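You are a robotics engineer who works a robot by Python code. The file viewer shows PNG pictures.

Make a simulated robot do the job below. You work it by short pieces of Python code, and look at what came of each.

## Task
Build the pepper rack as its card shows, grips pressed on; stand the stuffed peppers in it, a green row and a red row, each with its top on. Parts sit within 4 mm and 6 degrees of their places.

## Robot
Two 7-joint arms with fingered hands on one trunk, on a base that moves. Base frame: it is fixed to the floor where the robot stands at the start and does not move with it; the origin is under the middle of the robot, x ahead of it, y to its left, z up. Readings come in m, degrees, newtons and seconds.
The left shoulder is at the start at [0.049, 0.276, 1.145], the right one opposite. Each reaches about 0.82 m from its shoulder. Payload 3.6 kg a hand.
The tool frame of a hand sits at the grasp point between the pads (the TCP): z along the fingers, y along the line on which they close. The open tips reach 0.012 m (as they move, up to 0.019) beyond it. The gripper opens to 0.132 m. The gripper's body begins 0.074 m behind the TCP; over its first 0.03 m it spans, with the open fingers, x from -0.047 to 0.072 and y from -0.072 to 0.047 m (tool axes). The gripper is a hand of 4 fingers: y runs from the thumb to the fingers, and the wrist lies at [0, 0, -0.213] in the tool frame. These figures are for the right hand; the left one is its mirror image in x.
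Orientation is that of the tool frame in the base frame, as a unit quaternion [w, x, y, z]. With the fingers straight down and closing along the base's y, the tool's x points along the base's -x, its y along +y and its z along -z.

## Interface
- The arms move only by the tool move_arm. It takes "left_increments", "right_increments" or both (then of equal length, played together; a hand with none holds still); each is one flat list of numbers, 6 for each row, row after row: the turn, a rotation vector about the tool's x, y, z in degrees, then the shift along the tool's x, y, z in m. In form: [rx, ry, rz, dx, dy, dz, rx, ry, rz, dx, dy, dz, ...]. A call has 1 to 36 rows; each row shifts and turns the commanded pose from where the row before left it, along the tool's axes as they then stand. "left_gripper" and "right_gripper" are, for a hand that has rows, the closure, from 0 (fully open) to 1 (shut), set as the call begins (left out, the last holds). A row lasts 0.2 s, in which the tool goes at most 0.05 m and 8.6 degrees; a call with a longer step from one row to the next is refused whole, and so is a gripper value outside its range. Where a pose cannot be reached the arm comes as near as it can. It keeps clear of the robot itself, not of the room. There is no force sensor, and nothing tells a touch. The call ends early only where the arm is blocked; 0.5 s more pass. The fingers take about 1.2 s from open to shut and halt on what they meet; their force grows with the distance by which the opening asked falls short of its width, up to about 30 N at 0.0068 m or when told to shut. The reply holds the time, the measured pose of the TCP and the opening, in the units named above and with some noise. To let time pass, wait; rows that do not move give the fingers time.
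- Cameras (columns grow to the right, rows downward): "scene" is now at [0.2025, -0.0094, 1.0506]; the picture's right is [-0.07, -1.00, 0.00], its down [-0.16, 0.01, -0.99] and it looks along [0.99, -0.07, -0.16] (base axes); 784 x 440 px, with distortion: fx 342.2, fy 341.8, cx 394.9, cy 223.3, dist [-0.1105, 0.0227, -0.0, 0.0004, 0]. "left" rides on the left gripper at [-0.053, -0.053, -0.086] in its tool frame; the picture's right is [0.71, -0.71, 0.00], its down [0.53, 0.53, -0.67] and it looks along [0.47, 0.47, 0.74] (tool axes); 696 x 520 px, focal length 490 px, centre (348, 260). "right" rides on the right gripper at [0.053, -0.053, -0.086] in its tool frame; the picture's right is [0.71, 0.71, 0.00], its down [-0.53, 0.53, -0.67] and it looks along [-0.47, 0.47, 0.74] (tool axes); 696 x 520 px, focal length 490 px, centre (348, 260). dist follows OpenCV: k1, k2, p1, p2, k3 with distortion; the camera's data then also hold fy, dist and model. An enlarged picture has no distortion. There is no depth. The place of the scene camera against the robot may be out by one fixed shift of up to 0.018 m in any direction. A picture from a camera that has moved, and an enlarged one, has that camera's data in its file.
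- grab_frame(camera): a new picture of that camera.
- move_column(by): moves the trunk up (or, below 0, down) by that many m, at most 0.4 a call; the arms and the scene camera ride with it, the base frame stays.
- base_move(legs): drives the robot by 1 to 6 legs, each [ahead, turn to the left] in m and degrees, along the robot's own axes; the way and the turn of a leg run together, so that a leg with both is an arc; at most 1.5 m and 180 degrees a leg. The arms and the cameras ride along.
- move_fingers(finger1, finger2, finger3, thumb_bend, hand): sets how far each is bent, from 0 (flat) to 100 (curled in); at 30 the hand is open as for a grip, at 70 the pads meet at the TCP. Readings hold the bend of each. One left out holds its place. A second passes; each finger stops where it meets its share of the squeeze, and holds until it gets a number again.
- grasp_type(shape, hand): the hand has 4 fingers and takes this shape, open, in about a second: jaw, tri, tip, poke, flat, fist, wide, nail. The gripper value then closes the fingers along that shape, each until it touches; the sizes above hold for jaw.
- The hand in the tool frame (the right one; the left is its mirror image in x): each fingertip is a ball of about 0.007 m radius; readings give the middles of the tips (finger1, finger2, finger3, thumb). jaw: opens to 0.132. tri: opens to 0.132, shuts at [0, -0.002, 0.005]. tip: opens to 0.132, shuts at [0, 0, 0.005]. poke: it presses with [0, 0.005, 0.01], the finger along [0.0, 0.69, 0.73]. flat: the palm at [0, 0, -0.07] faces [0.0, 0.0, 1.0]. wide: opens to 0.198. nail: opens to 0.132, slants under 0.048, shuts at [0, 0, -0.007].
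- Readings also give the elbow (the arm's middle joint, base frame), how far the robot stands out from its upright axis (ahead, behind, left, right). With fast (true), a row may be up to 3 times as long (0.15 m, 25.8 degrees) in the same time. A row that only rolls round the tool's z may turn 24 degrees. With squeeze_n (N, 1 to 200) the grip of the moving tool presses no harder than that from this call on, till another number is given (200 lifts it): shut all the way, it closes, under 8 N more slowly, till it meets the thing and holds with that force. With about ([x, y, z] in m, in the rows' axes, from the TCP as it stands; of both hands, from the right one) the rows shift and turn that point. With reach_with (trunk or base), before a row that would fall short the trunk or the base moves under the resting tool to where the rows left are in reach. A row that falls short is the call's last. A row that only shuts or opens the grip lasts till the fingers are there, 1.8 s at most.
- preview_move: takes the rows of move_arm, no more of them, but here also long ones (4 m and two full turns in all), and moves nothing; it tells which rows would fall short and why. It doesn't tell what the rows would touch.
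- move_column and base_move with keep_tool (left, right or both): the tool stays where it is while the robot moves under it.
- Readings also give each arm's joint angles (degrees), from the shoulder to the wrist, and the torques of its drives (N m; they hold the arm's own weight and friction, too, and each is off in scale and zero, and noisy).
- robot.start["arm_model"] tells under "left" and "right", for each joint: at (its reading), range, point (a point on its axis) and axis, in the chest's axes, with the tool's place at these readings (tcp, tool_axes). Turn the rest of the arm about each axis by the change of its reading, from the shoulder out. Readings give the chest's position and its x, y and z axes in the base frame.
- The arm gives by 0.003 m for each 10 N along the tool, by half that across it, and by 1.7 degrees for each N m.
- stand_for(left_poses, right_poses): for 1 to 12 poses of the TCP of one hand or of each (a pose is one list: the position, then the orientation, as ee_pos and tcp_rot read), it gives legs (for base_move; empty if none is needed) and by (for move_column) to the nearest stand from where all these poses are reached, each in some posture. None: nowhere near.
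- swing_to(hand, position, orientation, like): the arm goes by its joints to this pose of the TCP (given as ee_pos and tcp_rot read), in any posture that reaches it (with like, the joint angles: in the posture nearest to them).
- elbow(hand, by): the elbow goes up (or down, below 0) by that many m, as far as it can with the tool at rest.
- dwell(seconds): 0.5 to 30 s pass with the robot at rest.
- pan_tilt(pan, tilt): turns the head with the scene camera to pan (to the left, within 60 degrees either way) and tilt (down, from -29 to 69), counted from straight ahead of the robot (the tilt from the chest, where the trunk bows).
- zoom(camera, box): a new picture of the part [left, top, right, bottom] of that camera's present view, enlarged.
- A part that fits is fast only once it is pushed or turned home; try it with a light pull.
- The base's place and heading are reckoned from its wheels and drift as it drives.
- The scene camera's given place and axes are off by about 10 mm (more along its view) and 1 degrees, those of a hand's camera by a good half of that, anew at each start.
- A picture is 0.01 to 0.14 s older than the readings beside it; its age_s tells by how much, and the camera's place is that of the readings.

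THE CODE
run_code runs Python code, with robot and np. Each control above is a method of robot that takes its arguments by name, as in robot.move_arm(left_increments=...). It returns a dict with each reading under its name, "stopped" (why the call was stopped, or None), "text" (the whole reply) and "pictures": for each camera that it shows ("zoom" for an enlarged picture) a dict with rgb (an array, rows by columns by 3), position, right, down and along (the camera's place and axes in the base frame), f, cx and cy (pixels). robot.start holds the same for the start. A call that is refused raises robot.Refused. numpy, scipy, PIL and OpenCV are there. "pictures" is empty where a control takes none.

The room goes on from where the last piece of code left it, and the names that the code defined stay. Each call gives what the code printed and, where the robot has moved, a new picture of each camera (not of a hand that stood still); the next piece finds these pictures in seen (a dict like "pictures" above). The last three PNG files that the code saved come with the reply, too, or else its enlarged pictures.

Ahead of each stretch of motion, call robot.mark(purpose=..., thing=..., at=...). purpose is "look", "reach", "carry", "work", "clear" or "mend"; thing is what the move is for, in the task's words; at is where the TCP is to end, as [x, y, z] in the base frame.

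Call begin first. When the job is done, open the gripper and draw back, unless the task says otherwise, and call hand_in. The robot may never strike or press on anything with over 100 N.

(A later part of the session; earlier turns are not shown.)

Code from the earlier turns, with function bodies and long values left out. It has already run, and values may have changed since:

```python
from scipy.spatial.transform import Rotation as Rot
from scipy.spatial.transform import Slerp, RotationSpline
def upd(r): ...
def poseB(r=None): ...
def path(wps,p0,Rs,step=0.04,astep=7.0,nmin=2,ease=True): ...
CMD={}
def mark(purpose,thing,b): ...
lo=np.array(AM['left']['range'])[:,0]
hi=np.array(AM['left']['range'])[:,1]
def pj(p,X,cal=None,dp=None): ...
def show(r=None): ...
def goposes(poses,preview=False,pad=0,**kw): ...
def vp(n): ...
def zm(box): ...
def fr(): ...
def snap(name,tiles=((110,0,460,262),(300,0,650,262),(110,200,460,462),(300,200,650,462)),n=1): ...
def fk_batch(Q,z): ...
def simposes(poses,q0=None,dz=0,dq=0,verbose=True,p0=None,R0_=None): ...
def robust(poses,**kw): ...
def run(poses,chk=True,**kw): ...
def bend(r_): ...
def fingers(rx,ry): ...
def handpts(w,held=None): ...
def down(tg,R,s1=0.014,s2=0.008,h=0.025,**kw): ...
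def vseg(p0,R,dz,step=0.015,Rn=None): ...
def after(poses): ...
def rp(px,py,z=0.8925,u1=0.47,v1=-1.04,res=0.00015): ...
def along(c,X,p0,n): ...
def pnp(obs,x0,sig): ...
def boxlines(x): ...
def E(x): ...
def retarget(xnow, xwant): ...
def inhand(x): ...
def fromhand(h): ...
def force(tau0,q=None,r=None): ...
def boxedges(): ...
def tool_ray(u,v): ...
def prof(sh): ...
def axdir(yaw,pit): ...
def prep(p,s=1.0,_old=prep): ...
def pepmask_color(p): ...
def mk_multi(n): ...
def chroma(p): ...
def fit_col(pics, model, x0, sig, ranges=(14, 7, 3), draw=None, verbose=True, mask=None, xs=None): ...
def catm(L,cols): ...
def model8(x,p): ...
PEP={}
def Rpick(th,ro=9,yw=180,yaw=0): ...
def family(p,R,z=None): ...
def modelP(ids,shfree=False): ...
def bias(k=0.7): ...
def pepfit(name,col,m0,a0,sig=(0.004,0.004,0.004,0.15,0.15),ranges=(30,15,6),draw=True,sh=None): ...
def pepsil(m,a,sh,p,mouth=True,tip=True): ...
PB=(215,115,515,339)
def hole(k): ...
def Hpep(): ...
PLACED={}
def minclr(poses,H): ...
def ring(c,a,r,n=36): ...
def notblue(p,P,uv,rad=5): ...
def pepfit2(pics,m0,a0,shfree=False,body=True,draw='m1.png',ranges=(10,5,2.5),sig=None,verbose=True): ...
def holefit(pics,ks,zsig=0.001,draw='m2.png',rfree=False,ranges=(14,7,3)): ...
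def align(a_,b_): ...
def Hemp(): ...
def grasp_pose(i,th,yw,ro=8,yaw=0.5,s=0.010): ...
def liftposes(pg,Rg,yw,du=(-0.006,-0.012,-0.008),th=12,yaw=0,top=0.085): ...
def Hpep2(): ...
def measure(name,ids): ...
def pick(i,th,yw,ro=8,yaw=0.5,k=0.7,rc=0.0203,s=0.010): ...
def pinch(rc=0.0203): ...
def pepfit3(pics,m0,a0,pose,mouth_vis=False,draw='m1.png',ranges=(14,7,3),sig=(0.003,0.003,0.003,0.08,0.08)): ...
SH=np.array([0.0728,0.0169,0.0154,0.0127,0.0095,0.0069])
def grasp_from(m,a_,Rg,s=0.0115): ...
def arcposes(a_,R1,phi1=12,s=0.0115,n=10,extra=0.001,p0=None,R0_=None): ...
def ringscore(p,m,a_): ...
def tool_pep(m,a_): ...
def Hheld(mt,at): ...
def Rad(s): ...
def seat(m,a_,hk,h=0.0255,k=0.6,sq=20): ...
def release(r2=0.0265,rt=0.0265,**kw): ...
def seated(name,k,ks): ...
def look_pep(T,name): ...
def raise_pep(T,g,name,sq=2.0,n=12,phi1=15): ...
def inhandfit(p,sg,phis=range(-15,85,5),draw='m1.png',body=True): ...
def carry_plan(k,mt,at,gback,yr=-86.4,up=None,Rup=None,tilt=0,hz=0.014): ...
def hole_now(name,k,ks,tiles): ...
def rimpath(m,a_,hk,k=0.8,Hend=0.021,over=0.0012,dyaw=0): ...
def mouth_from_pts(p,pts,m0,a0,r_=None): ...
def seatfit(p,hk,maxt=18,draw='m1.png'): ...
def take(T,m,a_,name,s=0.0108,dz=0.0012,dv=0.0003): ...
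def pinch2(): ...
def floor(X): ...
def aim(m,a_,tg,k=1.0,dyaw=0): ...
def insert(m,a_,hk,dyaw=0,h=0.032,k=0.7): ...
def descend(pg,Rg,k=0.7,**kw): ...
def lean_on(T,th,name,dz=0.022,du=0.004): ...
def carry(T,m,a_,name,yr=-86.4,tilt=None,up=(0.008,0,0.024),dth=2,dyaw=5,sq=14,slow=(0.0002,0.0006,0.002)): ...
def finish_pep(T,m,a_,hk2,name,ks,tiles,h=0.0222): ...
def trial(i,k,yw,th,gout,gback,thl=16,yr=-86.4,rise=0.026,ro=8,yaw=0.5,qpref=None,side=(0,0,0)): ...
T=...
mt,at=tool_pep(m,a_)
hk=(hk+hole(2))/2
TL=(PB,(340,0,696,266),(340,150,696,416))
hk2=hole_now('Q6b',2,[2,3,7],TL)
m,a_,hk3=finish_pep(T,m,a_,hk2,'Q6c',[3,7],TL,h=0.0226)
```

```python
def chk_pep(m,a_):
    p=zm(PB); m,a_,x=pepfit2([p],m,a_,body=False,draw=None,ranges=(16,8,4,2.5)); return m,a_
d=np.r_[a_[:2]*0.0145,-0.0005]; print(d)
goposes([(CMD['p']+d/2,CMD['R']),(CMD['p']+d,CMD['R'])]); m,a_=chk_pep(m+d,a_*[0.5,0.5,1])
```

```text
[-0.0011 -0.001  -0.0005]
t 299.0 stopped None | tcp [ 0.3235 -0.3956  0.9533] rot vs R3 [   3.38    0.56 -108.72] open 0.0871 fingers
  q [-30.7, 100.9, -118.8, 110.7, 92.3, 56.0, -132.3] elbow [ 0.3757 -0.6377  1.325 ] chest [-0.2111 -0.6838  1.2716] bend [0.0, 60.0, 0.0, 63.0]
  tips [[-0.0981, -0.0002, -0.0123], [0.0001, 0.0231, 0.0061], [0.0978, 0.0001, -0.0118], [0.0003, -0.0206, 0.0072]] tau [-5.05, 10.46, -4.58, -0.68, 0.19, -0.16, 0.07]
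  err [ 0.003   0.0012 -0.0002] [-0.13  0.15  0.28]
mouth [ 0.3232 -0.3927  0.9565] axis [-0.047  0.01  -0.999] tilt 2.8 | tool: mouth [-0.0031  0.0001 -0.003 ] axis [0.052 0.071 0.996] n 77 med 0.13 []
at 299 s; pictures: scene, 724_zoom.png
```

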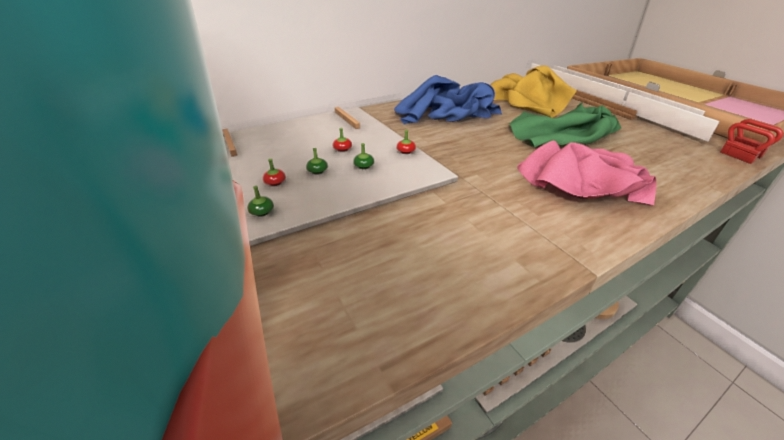

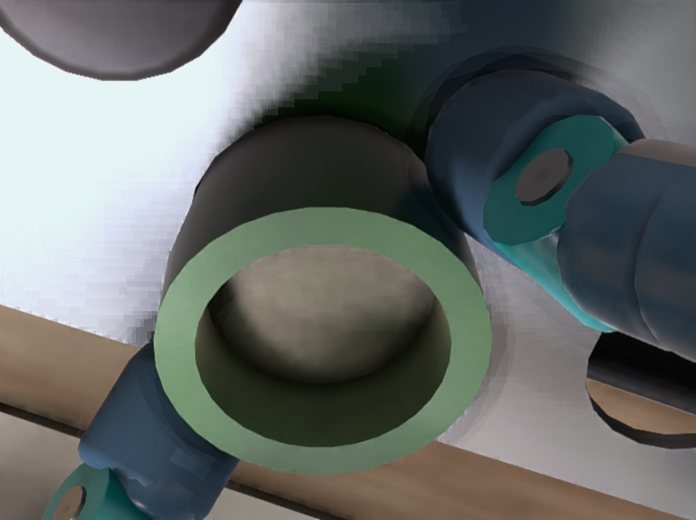

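```python
mark('clear','green pepper',CMD['p']+[0,0,0.026])
upd(robot.move_fingers(finger2=bend(0.0268),hand='left')); m,a_=chk_pep(m,a_)
upd(robot.move_fingers(thumb_bend=bend(0.0265),hand='left')); show()
hk3=hole_now('Q6d',2,[3,7],TL+((0,40,330,287),)); m,a_=seatfit(vp('Q6d')[1],hk3,9); PLACED[2]=0.958
m1,a1=seatfit(vp('Q6d')[4],hk3+hole(1)-hole(2),6,draw=None)
```

```text
mouth [ 0.3224 -0.3923  0.9555] axis [-0.008  0.004 -1.   ] tilt 0.5 | tool: mouth [-0.0036  0.0014 -0.0015] axis [0.045 0.031 0.999] n 78 med 0.13 []
t 301.1 stopped None | tcp [ 0.3236 -0.3961  0.9538] rot vs R3 [   3.38    0.56 -108.72] open 0.0882 fingers
  q [-30.7, 101.1, -118.8, 110.7, 92.3, 55.9, -132.3] elbow [ 0.3779 -0.6391  1.3234] chest [-0.211  -0.6838  1.2716] bend [0.0, 57.0, 0.0, 58.0]
  tips [[-0.0981, -0.0002, -0.0123], [-0.0003, 0.028, 0.0071], [0.0978, 0.0001, -0.0118], [-0.0005, -0.026, 0.0052]] tau [-5.33, 10.05, -4.69, -0.69, 0.16, -0.11, 0.06]
fit [ 0.3545 -0.359   0.9352  3.7488  0.0145] sd [0.0001 0.0001 0.0001 0.0785 0.    ] n 58 inl 56 med 0.39
hole [ 0.3237 -0.392   0.9352] vs [ 0.0013 -0.0006  0.    ]
SEAT tilt 0.5 [-0.008  0.004 -1.   ] mouth-hole [-0.0005 -0.0007  0.0204] score 2.75
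SEAT tilt 1.6 [ 0.024 -0.013 -1.   ] mouth-hole [-0.0013  0.      0.0198] score 2.13
at 301 s; pictures: scene, m1.png
```

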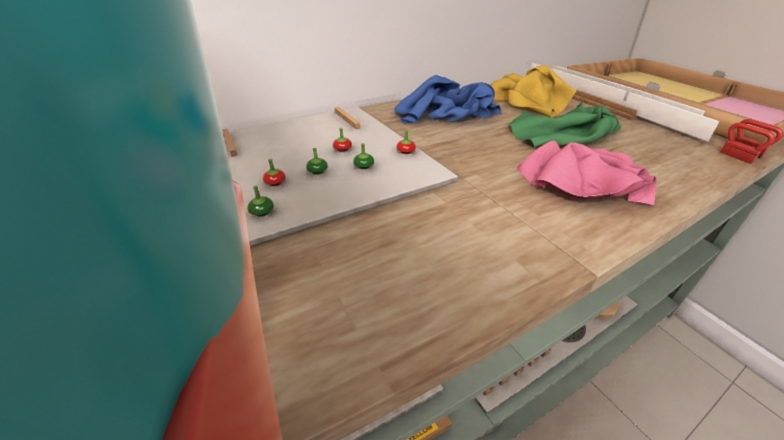

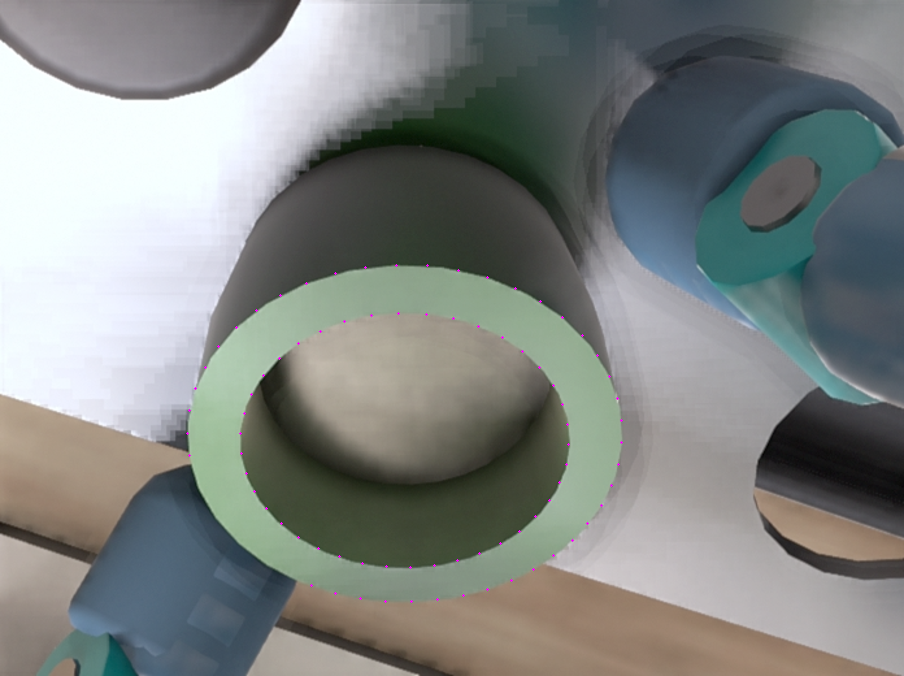

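```python
PEP[3]=np.array([0.4275,-0.7642,0.885]); PEP[7]=np.array([0.3275,-0.7638,0.885]); LYING={7}
T=trial(3,3,180,10,[[-25,115,-100,110,60,40,-120],[-25,118,-55,104,12,20,-95]],[[-30,128,-70,115,30,35,-100],[-28,118,-118,118,75,55,-80]],thl=20,ro=2,yaw=0.5,yr=-68,side=0.0003*CMD['R'][:,1])
```

```text
plan end [-38. 122. -46. 102.   5.  25. -84.] {'hor': 0.211, 'zc': 0.018, 'card': 0.1, 'hcard': 0.188, 'wall': 0.075, 'shelf': 0.042, 'mar': 19.702, 'tilt': 10.207, 'sv': 0.05, 'len': 0.397, 'err': 0.0, 'cost': 8.41}
  sim n 34 [-35. 126. -50. 104.  11.  40. -83.] mar 20 dq 10 err 0.0001 clr [0.097 0.091 0.042]
  sim n 34 [-38. 126. -48. 103.  12.  40. -84.] mar 17 dq 10 err 0.0001 clr [0.1   0.091 0.041]
  sim n 34 [-33. 126. -52. 104.  10.  40. -83.] mar 19 dq 10 err 0.0001 clr [0.093 0.091 0.042]
 at grasp [-45. 114. -34. 100. -13.  22. -69.] ok True clr [-0.003  0.006  0.018  0.019  0.025  0.018  0.022  0.048  0.069  0.079  0.073  0.068  0.063  0.058  0.037  0.026  0.016  0.029]
plan end [ -37.  116. -112.  120.   80.   55.  -84.] {'hor': 0.101, 'zc': 0.011, 'card': 0.11, 'hcard': 0.174, 'wall': 0.085, 'shelf': 0.04, 'mar': 16.616, 'tilt': 22.006, 'sv': 0.073, 'len': 0.37, 'err': 0.0, 'cost': 8.165}
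  sim n 52 [ -36.  116. -113.  120.   80.   55.  -84.] mar 17 dq 10 err 0.0001 clr [0.097 0.091 0.04 ]
  sim n 52 [ -40.  115. -110.  120.   81.   55.  -84.] mar 17 dq 10 err 0.0001 clr [0.1   0.091 0.039]
  sim n 52 [ -33.  117. -116.  120.   79.   55.  -83.] mar 16 dq 10 err 0.0001 clr [0.093 0.091 0.04 ]
 ok True clr [0.012 0.017 0.019 0.021 0.024 0.027 0.03  0.033 0.037 0.041 0.046 0.039 0.047 0.032 0.017 0.021 0.019 0.012]
at 301 s; pictures: none, as the robot has not moved
```

```python
mark('reach','green pepper',T['pg']); run(T['out'],squeeze_n=40)
m,a_=look_pep(T,'P3')
```

```text
t 305.2 stopped None | tcp [ 0.4257 -0.7609  0.9259] rot vs R3 [ -15.39   -2.98 -178.55] open 0.0882 fingers
  q [-36.5, 123.4, -48.9, 102.7, 8.5, 26.9, -87.3] elbow [ 0.3506 -0.7358  1.4051] chest [-0.2119 -0.6837  1.2698] bend [0.0, 57.0, 0.0, 58.0]
  tips [[-0.0981, -0.0002, -0.0123], [-0.0001, 0.0277, 0.0055], [0.0978, 0.0001, -0.0118], [-0.0005, -0.026, 0.0052]] tau [3.03, 8.89, -0.03, -2.36, 0.18, 0.08, 0.02]
  err [0.0023 0.0019 0.0019] [ 0.14 -0.14  0.08]
mouth [ 0.427  -0.7642  0.8843] axis [-0.989  0.002 -0.146] tilt 81.6 | tool: mouth [-0.0086 -0.0022  0.041 ] axis [0.949 0.022 0.313] n 64 med 0.28 sd [0.0001 0.0002 0.0003 0.0039 0.0023]
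mouth [ 0.4271 -0.7642  0.8845] axis [-0.989 -0.002 -0.147] | tool: mouth [-0.0087 -0.0022  0.0408] axis [0.949 0.018 0.314] pinch s -0.0028 axis off [-0.0113 -0.0022  0.0345] n 125 med 0.19
use [ 0.4273 -0.7643  0.8848] yaw 0.1
at 305 s; pictures: scene, left, m1.png
```

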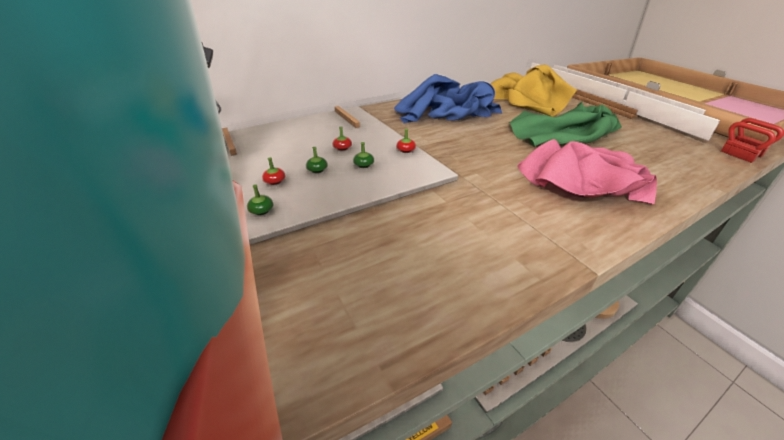

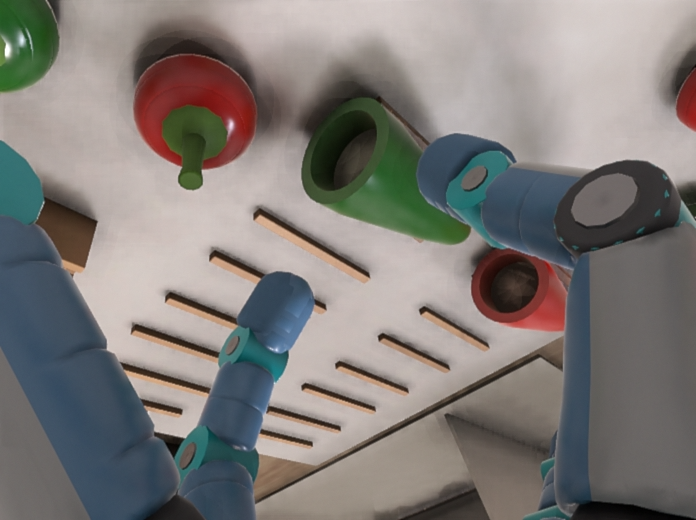

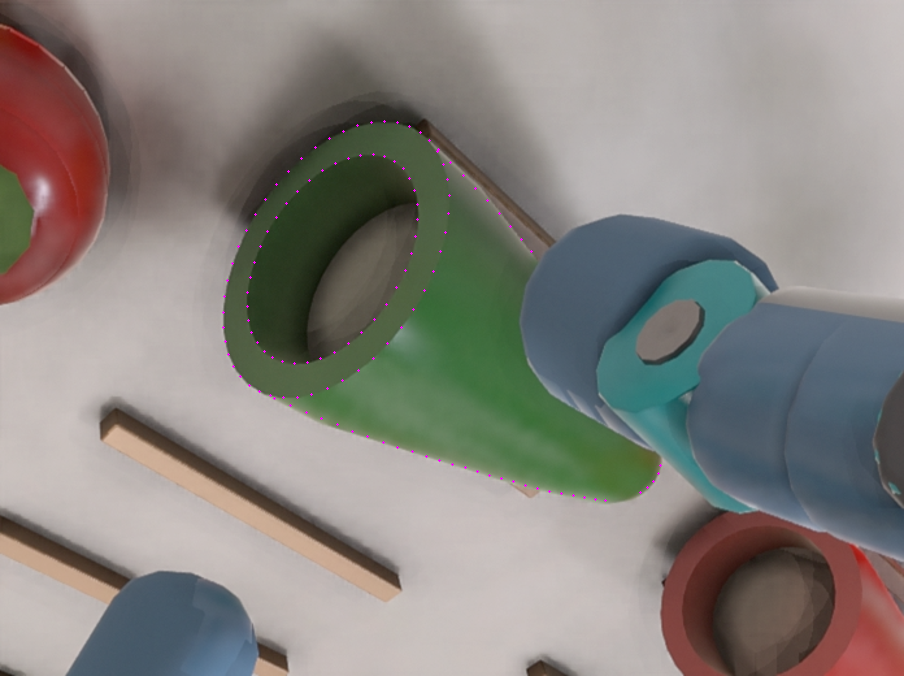

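```python
print(m,a_, T.keys())
print(poseB())
```

```text
[ 0.4273 -0.7643  0.8848] [-0.9891 -0.0023 -0.1469] dict_keys(['out', 'pg', 'Rg', 'I', 'I2', 'R1', 'i', 'k', 'yw', 'sg', 'gback', 'yaw', 'thl', 'ok'])
(array([ 0.4257, -0.7609,  0.9259]), array([[-0.9852, -0.016 , -0.1708],
       [-0.0103,  0.9994, -0.0343],
       [ 0.1713, -0.032 , -0.9847]]))
at 305 s; pictures: none, as the robot has not moved
```

```python
g=take(T,m,a_,'P3b',dz=0.0008,s=0.0105); print(g)
```

```text
t 306.7 stopped None | tcp [ 0.4173 -0.7626  0.8902] rot vs R3 [ -15.39   -2.98 -178.55] open 0.0882 fingers
  q [-44.5, 116.0, -36.8, 100.5, -5.5, 22.6, -75.4] elbow [ 0.3667 -0.7124  1.3728] chest [-0.2119 -0.6839  1.2698] bend [0.0, 57.0, 0.0, 58.0]
  tips [[-0.0981, -0.0002, -0.0123], [-0.0001, 0.0277, 0.0055], [0.0978, 0.0001, -0.0118], [-0.0005, -0.026, 0.0052]] tau [2.55, 8.7, 0.31, -1.64, 0.21, -0.07, 0.0]
  err [0.0014 0.0025 0.0019] [ 0.14 -0.14  0.08]
landed off by [-0.0003  0.0022 -0.0001]
mouth [ 0.4275 -0.7632  0.8856] axis [-0.989 -0.    -0.145] | tool: mouth [-0.0105 -0.0017  0.0021] axis [0.95  0.02  0.312] pinch s 0.0111 axis off [ 0.     -0.0015  0.    ] n 133 med 0.27
s 0.0111 axis - pinch [-0. -0. -0.] y -0.0015
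t 308.0 stopped None | tcp [ 0.4174 -0.7631  0.8906] rot vs R3 [ -15.39   -2.98 -178.55] open 0.0871 fingers
  q [-44.5, 116.1, -36.8, 100.5, -5.5, 22.6, -75.4] elbow [ 0.364  -0.714   1.3752] chest [-0.2119 -0.6839  1.2698] bend [0.0, 61.0, 0.0, 62.0]
  tips [[-0.0981, -0.0002, -0.0123], [0.0, 0.0224, 0.0061], [0.0978, 0.0001, -0.0118], [-0.0004, -0.0207, 0.0057]] tau [2.09, 8.12, 0.67, -1.78, 0.13, -0.03, 0.07]
(array([ 0.4275, -0.7632,  0.8856]), array([-0.9894, -0.0003, -0.1452]), np.float64(0.011068960201582793))
at 308 s; pictures: scene, left, 743_zoom.png
```

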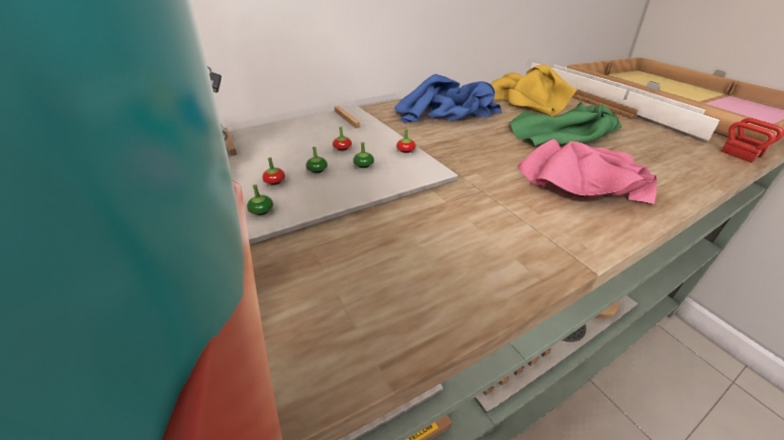

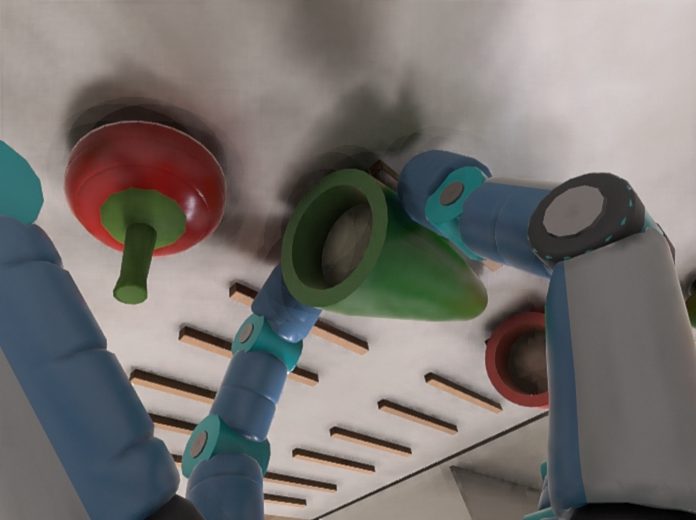

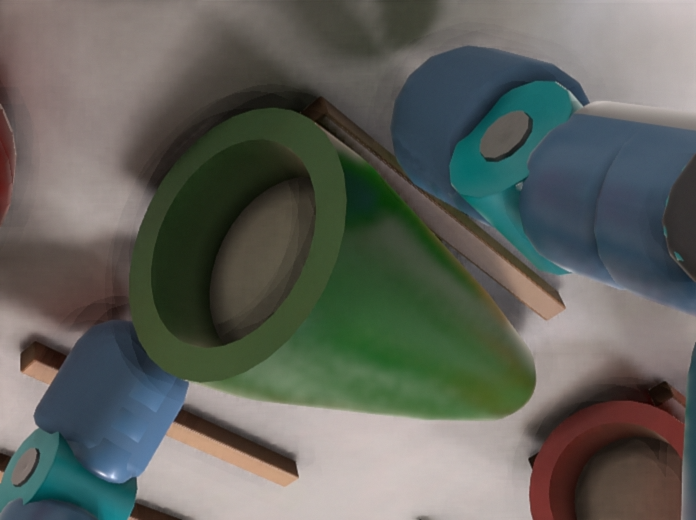

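```python
m,a_=raise_pep(T,g,'P3c',phi1=16)
```

```text
sim n 12 [-40. 123. -43. 104.   4.  34. -82.] mar 19 dq 4 err 0.0001 clr [0.107 0.096 0.07 ]
  sim n 12 [-39. 122. -43. 104.   1.  34. -79.] mar 22 dq 4 err 0.0001 clr [0.11  0.096 0.069]
  sim n 12 [-42. 124. -43. 105.   7.  34. -84.] mar 16 dq 3 err 0.0001 clr [0.105 0.096 0.071]
t 310.9 stopped None | tcp [ 0.3781 -0.7637  0.936 ] rot vs R3 [ -31.26   -0.02 -176.59] open 0.0871 fingers
  q [-37.6, 124.5, -46.5, 104.9, 5.9, 35.2, -83.3] elbow [ 0.3465 -0.7383  1.4083] chest [-0.2119 -0.6841  1.2698] bend [0.0, 60.0, 0.0, 62.0]
  tips [[-0.0981, -0.0002, -0.0123], [0.0, 0.0224, 0.0061], [0.0978, 0.0001, -0.0118], [-0.0004, -0.0198, 0.0051]] tau [3.29, 9.22, -0.1, -1.77, 0.17, 0.07, 0.01]
  err [0.0009 0.0006 0.0018] [0.1  0.08 0.16]
mouth [ 0.3856 -0.7626  0.937 ] axis [-0.871 -0.009 -0.491] | tool: mouth [-0.0067  0.001  -0.0031] axis [0.649 0.    0.761] pinch s 0.0109 axis off [ 0.0003  0.001  -0.0003] n 102 med 0.32
  score 2.73 from plumb 60.6 in hand 40.5 tip [ 0.3222 -0.7632  0.9012]
at 311 s; pictures: scene, left, m1.png
```

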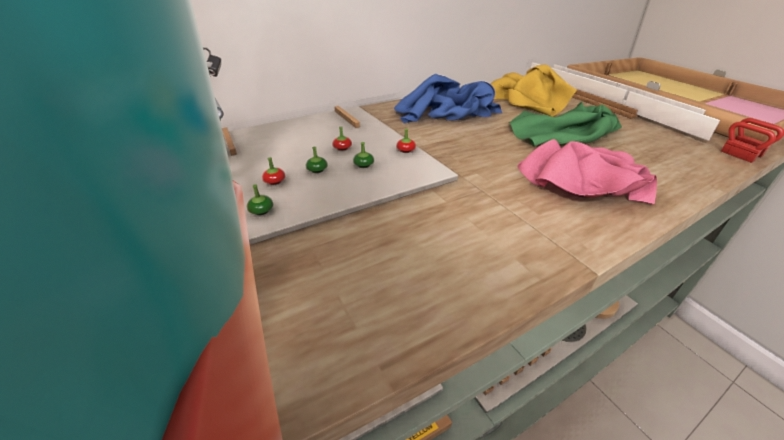

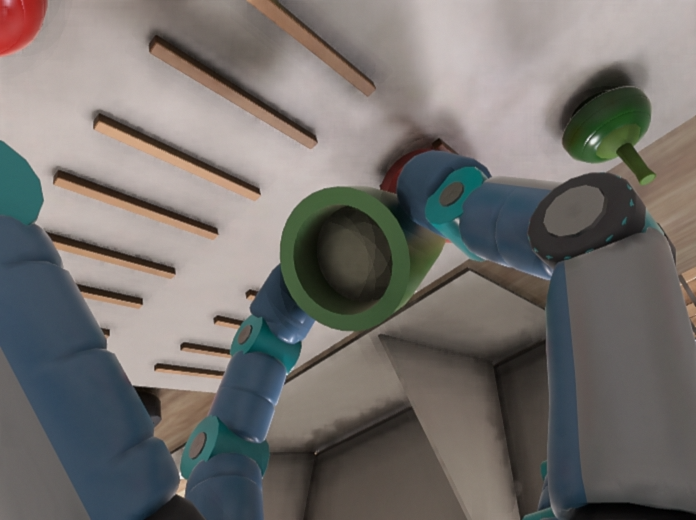

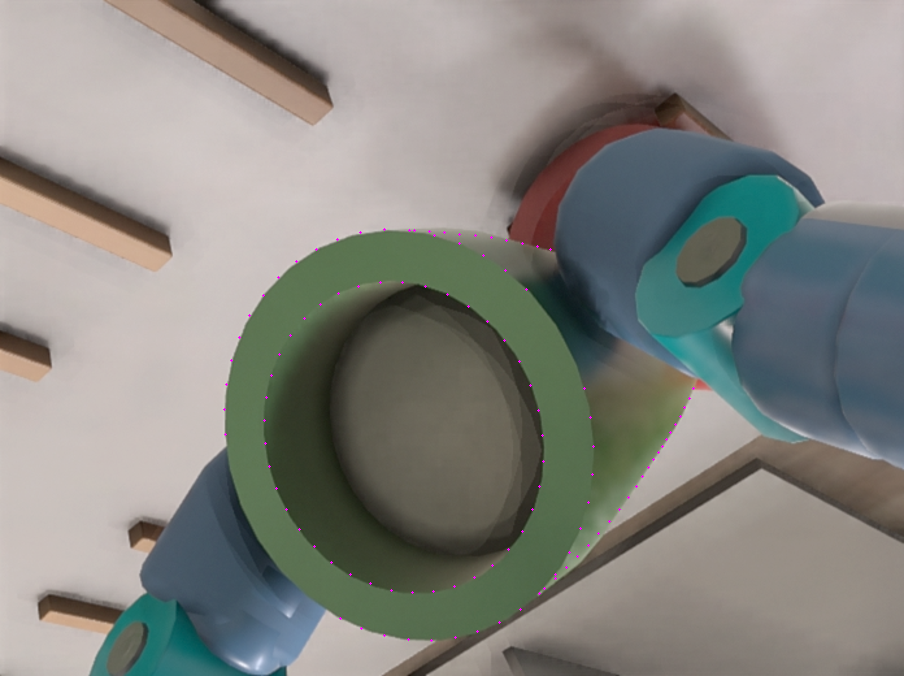

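```python
p=vp('P3c')[1]
print(PEP[7], PEP[3]); print(SH, )
a0=axdir(0.5,9.2)
im=p['rgb'].copy()
import cv2
e1=np.cross(a0,[0,0,1]); e1/=np.linalg.norm(e1); e2=np.cross(a0,e1)
for t in np.linspace(0,2*np.pi,60):
    x=pj(p,PEP[7]+0.0169*(np.cos(t)*e1+np.sin(t)*e2)); cv2.circle(im,(int(x[0]),int(x[1])),1,(255,255,0),-1)
from PIL import Image
Image.fromarray(im).resize((1392,1040)).save('m1.png')
```

```text
[ 0.3275 -0.7638  0.885 ] [ 0.4275 -0.7642  0.885 ]
[0.0728 0.0169 0.0154 0.0127 0.0095 0.0069]
at 311 s; pictures: m1.png
```

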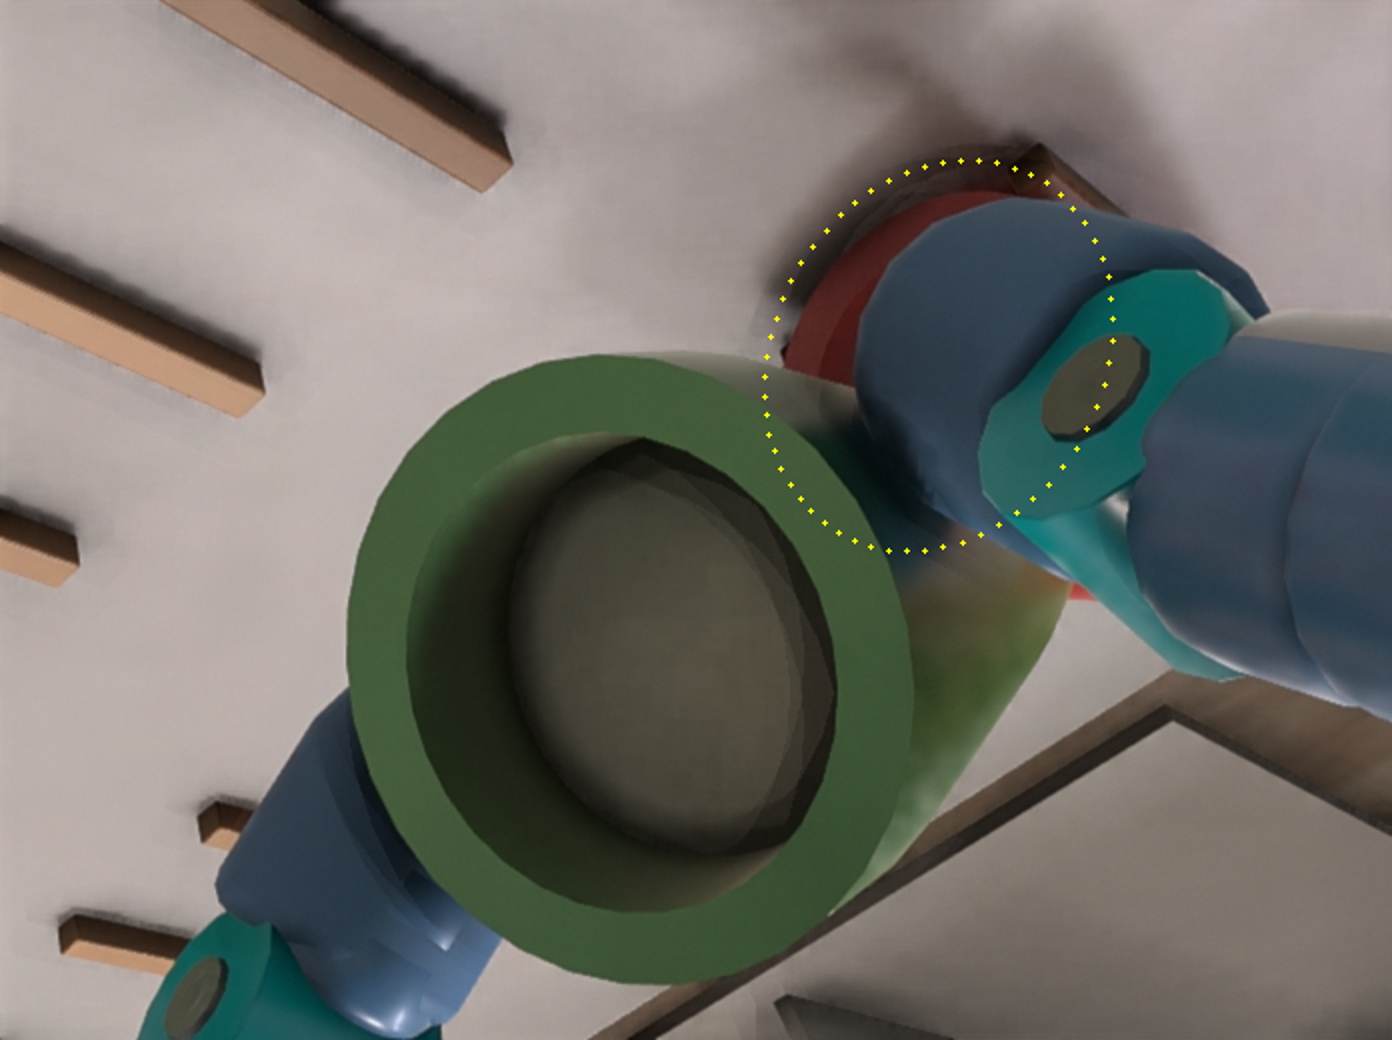

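```python
R1=Rpick(23,0,180,0.5)
ps=path([(CMD['p']+[0.003,0,0.002],None),(CMD['p']+[0.014,0,0.005],R1)],CMD['p'],CMD['R'],0.003,1.2,ease=False)
assert robust(ps); run(ps); T['thl']=23
v=snap('P3d',tiles=((200,105,520,344),)); m,a_=inhandfit(v['tiles'][0],1)
```

```text
sim n 6 [-40. 121. -42.  99.   2.  41. -80.] mar 24 dq 1 err 0.0 clr [0.109 0.081 0.069]
  sim n 6 [-37. 119. -44.  98.  -1.  41. -78.] mar 26 dq 1 err 0.0 clr [0.111 0.081 0.069]
  sim n 6 [-43. 122. -41.  99.   5.  42. -83.] mar 23 dq 1 err 0.0 clr [0.106 0.081 0.07 ]
t 312.3 stopped None | tcp [ 0.392  -0.7614  0.9407] rot vs R3 [ -35.6    -0.46 -175.88] open 0.0871 fingers
  q [-37.6, 122.4, -46.5, 99.4, 4.9, 42.1, -83.2] elbow [ 0.3532 -0.731   1.3984] chest [-0.2119 -0.6839  1.2698] bend [0.0, 60.0, 0.0, 62.0]
  tips [[-0.0981, -0.0002, -0.0123], [0.0, 0.0224, 0.0061], [0.0978, 0.0001, -0.0118], [-0.0004, -0.0198, 0.0051]] tau [3.05, 8.95, 0.16, -2.21, 0.04, 0.21, -0.01]
  err [0.0008 0.0029 0.0015] [-0.17 -0.12  0.1 ]
mouth [ 0.3987 -0.7608  0.9415] axis [-0.876 -0.014 -0.481] | tool: mouth [-0.0061  0.0007 -0.0032] axis [ 0.62  -0.003  0.784] pinch s 0.0107 axis off [ 0.0005  0.0007 -0.0004] n 100 med 0.32
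  score 2.72 from plumb 61.2 in hand 38.3 tip [ 0.3349 -0.7618  0.9064]
at 312 s; pictures: scene, left, m1.png
```

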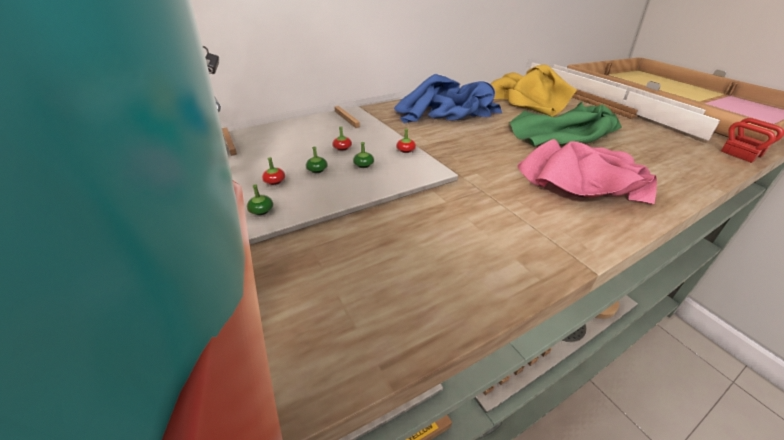

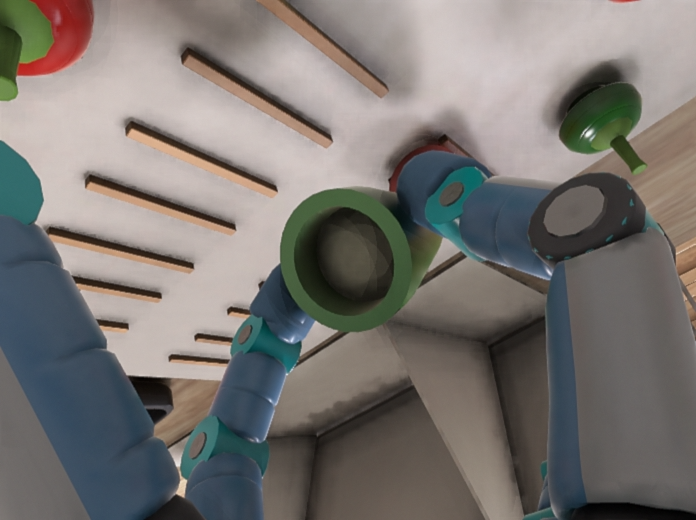

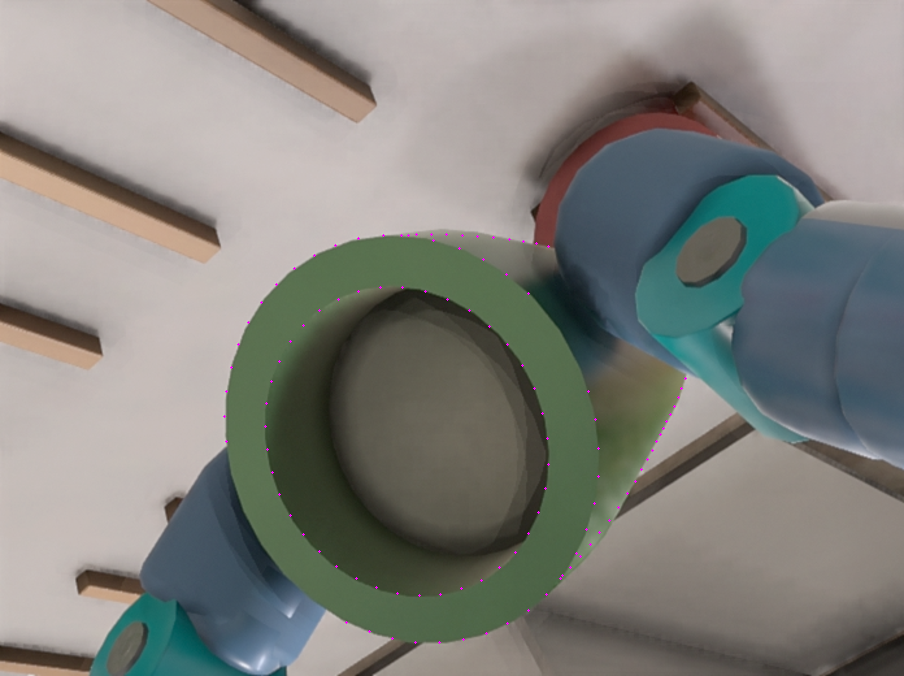

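```python
print(lo,hi)
for th,du,dz,dv,yw in [(54,-0.02,0.055,0,0.5),(54,-0.04,0.06,0.0,0.5),(54,-0.02,0.055,0.03,15),(54,-0.01,0.055,0.05,30)]:
    R1=Rpick(th,0,180,yw)
    ps=path([(CMD['p']+[du*0.2,dv*0.3,dz*0.5],Slerp([0,1],Rot.from_matrix([CMD['R'],R1]))(0.4).as_matrix()),(CMD['p']+[du,dv,dz],R1)],CMD['p'],CMD['R'],0.008,3.5,ease=False)
    print(th,du,dz,dv,yw,robust(ps),minclr(ps,Hemp()))
```

```text
[ -66.  -23. -147.    2. -164. -115. -172.] [170. 147. 147. 144. 164. 115. 172.]
  sim n 9 [-35. 107. -38.  78.  -6.  84. -73.] mar 27 dq 6 err 0.0 clr [0.101 0.011 0.079]
  sim n 9 [-31. 106. -41.  77.  -7.  84. -73.] mar 28 dq 6 err 0.0 clr [0.103 0.011 0.079]
  sim n 9 [-39. 107. -34.  78.  -6.  85. -74.] mar 24 dq 6 err 0.0 clr [0.098 0.011 0.08 ]
54 -0.02 0.055 0 0.5 True [0.018 0.017 0.015 0.013 0.011 0.011 0.012 0.016 0.022]
  sim n 10 [-37. 111. -40.  84.  -2.  80. -77.] mar 27 dq 5 err 0.0001 clr [0.104 0.031 0.078]
  sim n 10 [-33. 110. -43.  84.  -3.  80. -76.] mar 28 dq 5 err 0.0001 clr [0.107 0.031 0.078]
  sim n 10 [-41. 112. -37.  84.  -1.  81. -77.] mar 24 dq 5 err 0.0001 clr [0.101 0.031 0.079]
54 -0.04 0.06 0.0 0.5 True [0.018 0.018 0.016 0.015 0.013 0.013 0.017 0.024 0.034 0.042]
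  sim n 10 [-39. 110. -51.  81.  13.  82. -83.] mar 27 dq 5 err 0.0001 clr [0.104 0.017 0.078]
  sim n 10 [-36. 110. -53.  81.  12.  81. -82.] mar 28 dq 5 err 0.0001 clr [0.107 0.017 0.078]
  sim n 10 [-42. 111. -48.  82.  14.  82. -83.] mar 24 dq 5 err 0.0001 clr [0.101 0.017 0.079]
54 -0.02 0.055 0.03 15 True [0.015 0.011 0.006 0.005 0.005 0.006 0.006 0.007 0.012 0.024]
  sim n 13 [-40. 110. -60.  82.  28.  83. -86.] mar 26 dq 3 err 0.0001 clr [0.104 0.025 0.078]
  sim n 13 [-38. 109. -62.  82.  28.  82. -86.] mar 28 dq 4 err 0.0001 clr [0.107 0.025 0.077]
  sim n 13 [-43. 111. -58.  83.  29.  83. -87.] mar 23 dq 4 err 0.0001 clr [0.101 0.025 0.078]
54 -0.01 0.055 0.05 30 True [0.014 0.01  0.006 0.004 0.005 0.005 0.007 0.013 0.021 0.03  0.03  0.035 0.037]
at 312 s; pictures: none, as the robot has not moved
```

```python
R1=Rpick(31,0,180,0.5)
ps=path([(CMD['p']+[0.002,0,0.003],Rpick(24.5,0,180,0.5)),(CMD['p']+[0.002,0,0.014],R1)],CMD['p'],CMD['R'],0.003,1.4,ease=False)
assert robust(ps); print(minclr(ps,Hemp())); run(ps,squeeze_n=1.4); T['thl']=31
v=snap('P3e',tiles=((200,105,520,344),)); m,a_=inhandfit(v['tiles'][0],1)
```

```text
sim n 6 [-39. 117. -42.  91.  -1.  54. -79.] mar 27 dq 2 err 0.0 clr [0.107 0.052 0.079]
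  sim n 6 [-35. 116. -44.  91.  -3.  54. -77.] mar 28 dq 2 err 0.0 clr [0.11  0.052 0.079]
  sim n 6 [-43. 119. -39.  91.   2.  55. -81.] mar 23 dq 2 err 0.0 clr [0.105 0.052 0.08 ]
[0.02  0.019 0.018 0.017 0.016 0.015]
t 313.8 stopped None | tcp [ 0.3944 -0.7636  0.954 ] rot vs R3 [ -47.6    -0.44 -172.9 ] open 0.087 fingers
  q [-37.7, 119.2, -44.8, 91.6, 2.2, 55.3, -81.3] elbow [ 0.3595 -0.7224  1.3899] chest [-0.212  -0.6839  1.2698] bend [0.0, 60.0, 0.0, 62.0]
  tips [[-0.0981, -0.0002, -0.0123], [-0.0005, 0.0229, 0.0054], [0.0978, 0.0001, -0.0118], [-0.0004, -0.0198, 0.0051]] tau [2.99, 9.23, 0.68, -2.65, 0.05, 0.27, 0.1]
  err [0.0011 0.0007 0.0008] [-0.1  -0.21  0.21]
mouth [ 0.3885 -0.7626  0.9614] axis [-0.061 -0.003 -0.998] | tool: mouth [ 0.0088  0.0009 -0.003 ] axis [-0.458 -0.001  0.889] pinch s 0.0116 axis off [0.0035 0.0009 0.0018] n 119 med 0.28
  score 2.42 from plumb 3.5 in hand -27.3 tip [ 0.384  -0.7629  0.8888]
at 314 s; pictures: scene, left, m1.png
```

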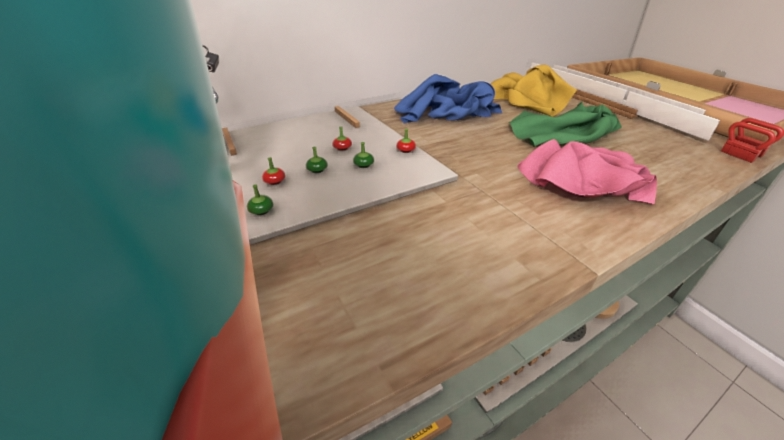

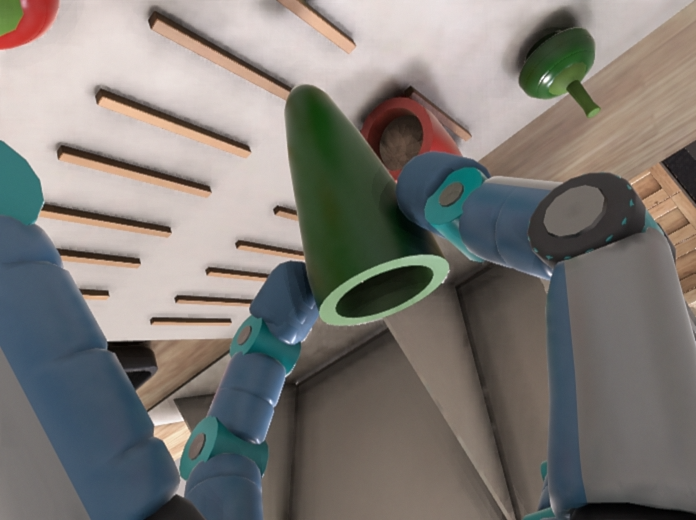

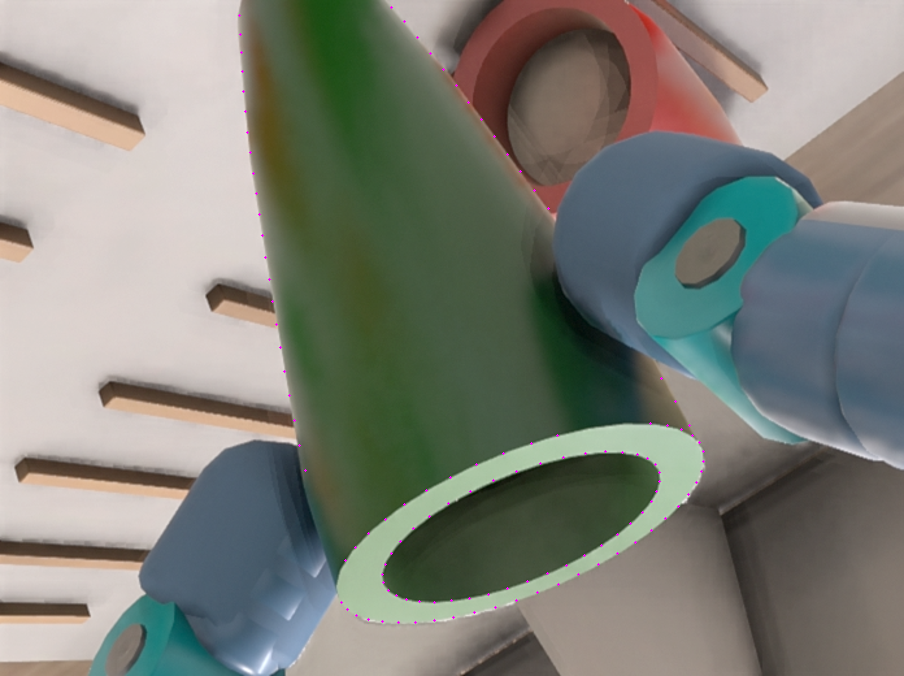

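```python
fr(); R=CMD['R']; pin0=CMD['p']+0.0055*R[:,2]; print(CMD['est']-CMD['p'])
tipz=(m+a_*SH[0])[2]; dz=-(tipz-0.868)-0.0022
ps=[]
for f in (0.2,0.5,0.75,0.92,1.0): ps.append((pin0+[0,0,dz*f]-0.0055*R[:,2],R))
for f in np.linspace(0,1,10)[1:]:
    f2=f*f*(3-2*f)*0.4+0.6*f; Rr=Rpick(31-29*f2,0,180,0.5); ps.append((pin0+[-0.002*f2,0,dz]-0.0055*Rr[:,2],Rr))
assert robust(ps); run(ps); T['thl']=2
v=snap('P3f',tiles=((200,105,520,344),)); m,a_=inhandfit(v['tiles'][0],1,range(-30,15,4))
```

```text
[0.0013 0.0008 0.0012]
  sim n 14 [-37. 128. -46. 118.   3.   8. -79.] mar 19 dq 6 err 0.0001 clr [0.104 0.052 0.052]
  sim n 14 [-39. 128. -44. 117.   6.   7. -81.] mar 19 dq 6 err 0.0001 clr [0.108 0.052 0.051]
  sim n 14 [-35. 129. -48. 118.   1.   8. -77.] mar 18 dq 6 err 0.0001 clr [0.1   0.052 0.052]
t 317.1 stopped None | tcp [ 0.3888 -0.7632  0.9322] rot vs R3 [  -3.13   -0.11 -179.53] open 0.0867 fingers
  q [-35.6, 129.6, -48.4, 118.2, 10.2, 8.4, -85.9] elbow [ 0.3354 -0.7512  1.4269] chest [-0.2109 -0.6847  1.2708] bend [0.0, 61.0, 0.0, 61.0]
  tips [[-0.0981, -0.0002, -0.0123], [-0.0003, 0.0223, 0.0042], [0.0978, 0.0001, -0.0118], [-0.0004, -0.0198, 0.0051]] tau [3.42, 8.01, -0.2, -1.28, 0.0, -0.18, 0.01]
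  err [0.0002 0.0011 0.0012] [-0.06 -0.   -0.05]
mouth [ 0.3806 -0.7625  0.9392] axis [ 0.282 -0.002 -0.959] | tool: mouth [ 0.0082  0.0011 -0.0065] axis [-0.315 -0.003  0.949] pinch s 0.0139 axis off [0.0038 0.0011 0.0013] n 122 med 0.18
  score 2.88 from plumb 16.4 in hand -18.4 tip [ 0.4011 -0.7626  0.8694]
at 317 s; pictures: scene, left, m1.png
```

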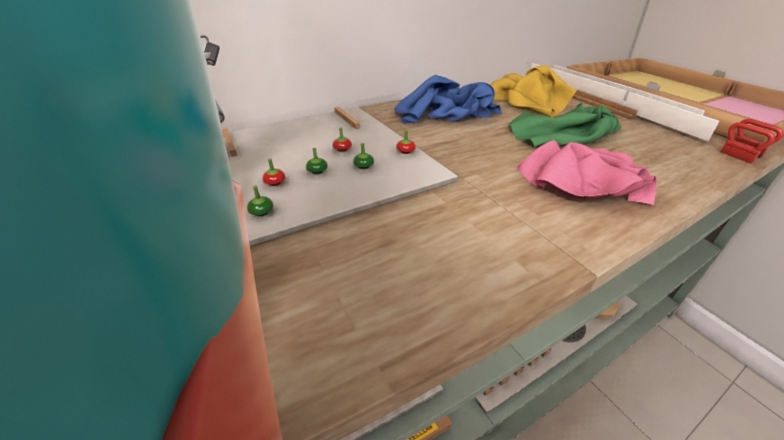

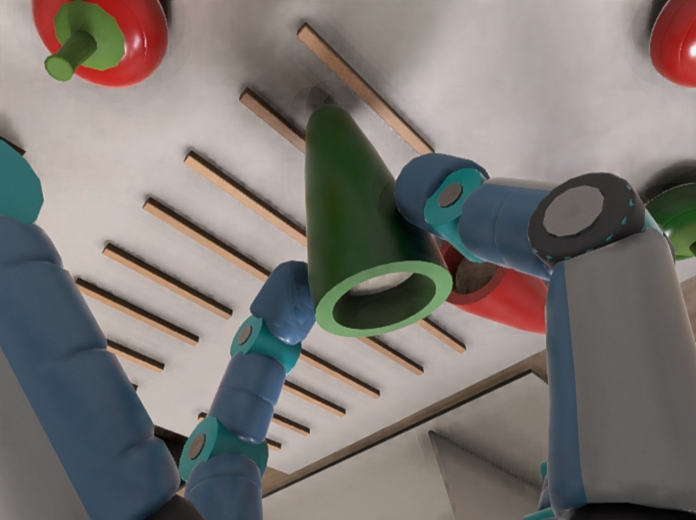

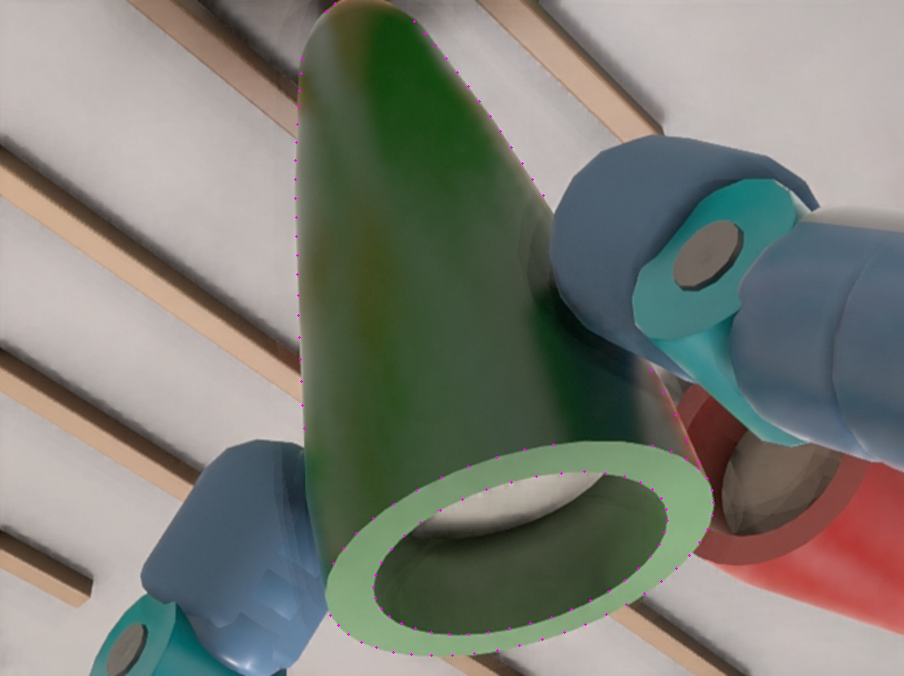

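```python
mark('mend','green pepper',np.array([0.4011,-0.7626,0.9355]))
run([(CMD['p']+[0.001,0,0],CMD['R'])],squeeze_n=8)
upd(robot.move_fingers(finger1=bend(0.0228),finger3=bend(0.0278),hand='left')); show()
v=snap('P3g',tiles=((200,105,520,344),)); m,a_=inhandfit(v['tiles'][0],1,range(-30,0,4),body=False)
```

```text
t 317.7 stopped None | tcp [ 0.389  -0.763   0.9324] rot vs R3 [  -3.31   -0.08 -179.64] open 0.0867 fingers
  q [-35.6, 129.5, -48.5, 118.0, 10.1, 8.6, -86.0] elbow [ 0.3363 -0.7517  1.4271] chest [-0.2109 -0.6845  1.2709] bend [0.0, 61.0, 0.0, 61.0]
  tips [[-0.0981, -0.0002, -0.0123], [-0.0003, 0.0223, 0.0042], [0.0978, 0.0001, -0.0118], [-0.0004, -0.0198, 0.0051]] tau [3.65, 8.75, -0.27, -1.65, 0.1, -0.04, 0.01]
  err [-0.0006  0.0013  0.0014] [-0.04  0.11 -0.17]
t 318.9 stopped None | tcp [ 0.389  -0.7631  0.9325] rot vs R3 [  -3.31   -0.08 -179.64] open 0.0699 fingers
  q [-35.6, 129.5, -48.5, 118.0, 10.1, 8.6, -86.0] elbow [ 0.3363 -0.7517  1.4271] chest [-0.211  -0.6846  1.2709] bend [21.0, 61.0, 20.0, 61.0]
  tips [[-0.0829, 0.0003, -0.0012], [-0.0003, 0.0223, 0.0042], [0.0828, 0.0, -0.0008], [-0.0004, -0.0198, 0.0051]] tau [3.21, 8.33, -0.1, -1.4, 0.11, -0.1, 0.05]
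mouth [ 0.381  -0.7623  0.939 ] axis [ 0.277 -0.    -0.961] tilt 16.1 | tool: mouth [ 0.0083  0.0012 -0.0064] axis [-0.312 -0.001  0.95 ] n 83 med 0.14 []
  score 2.88 from plumb 16.1 in hand -18.2 tip [ 0.4012 -0.7623  0.869 ]
at 319 s; pictures: scene, left, m1.png
```

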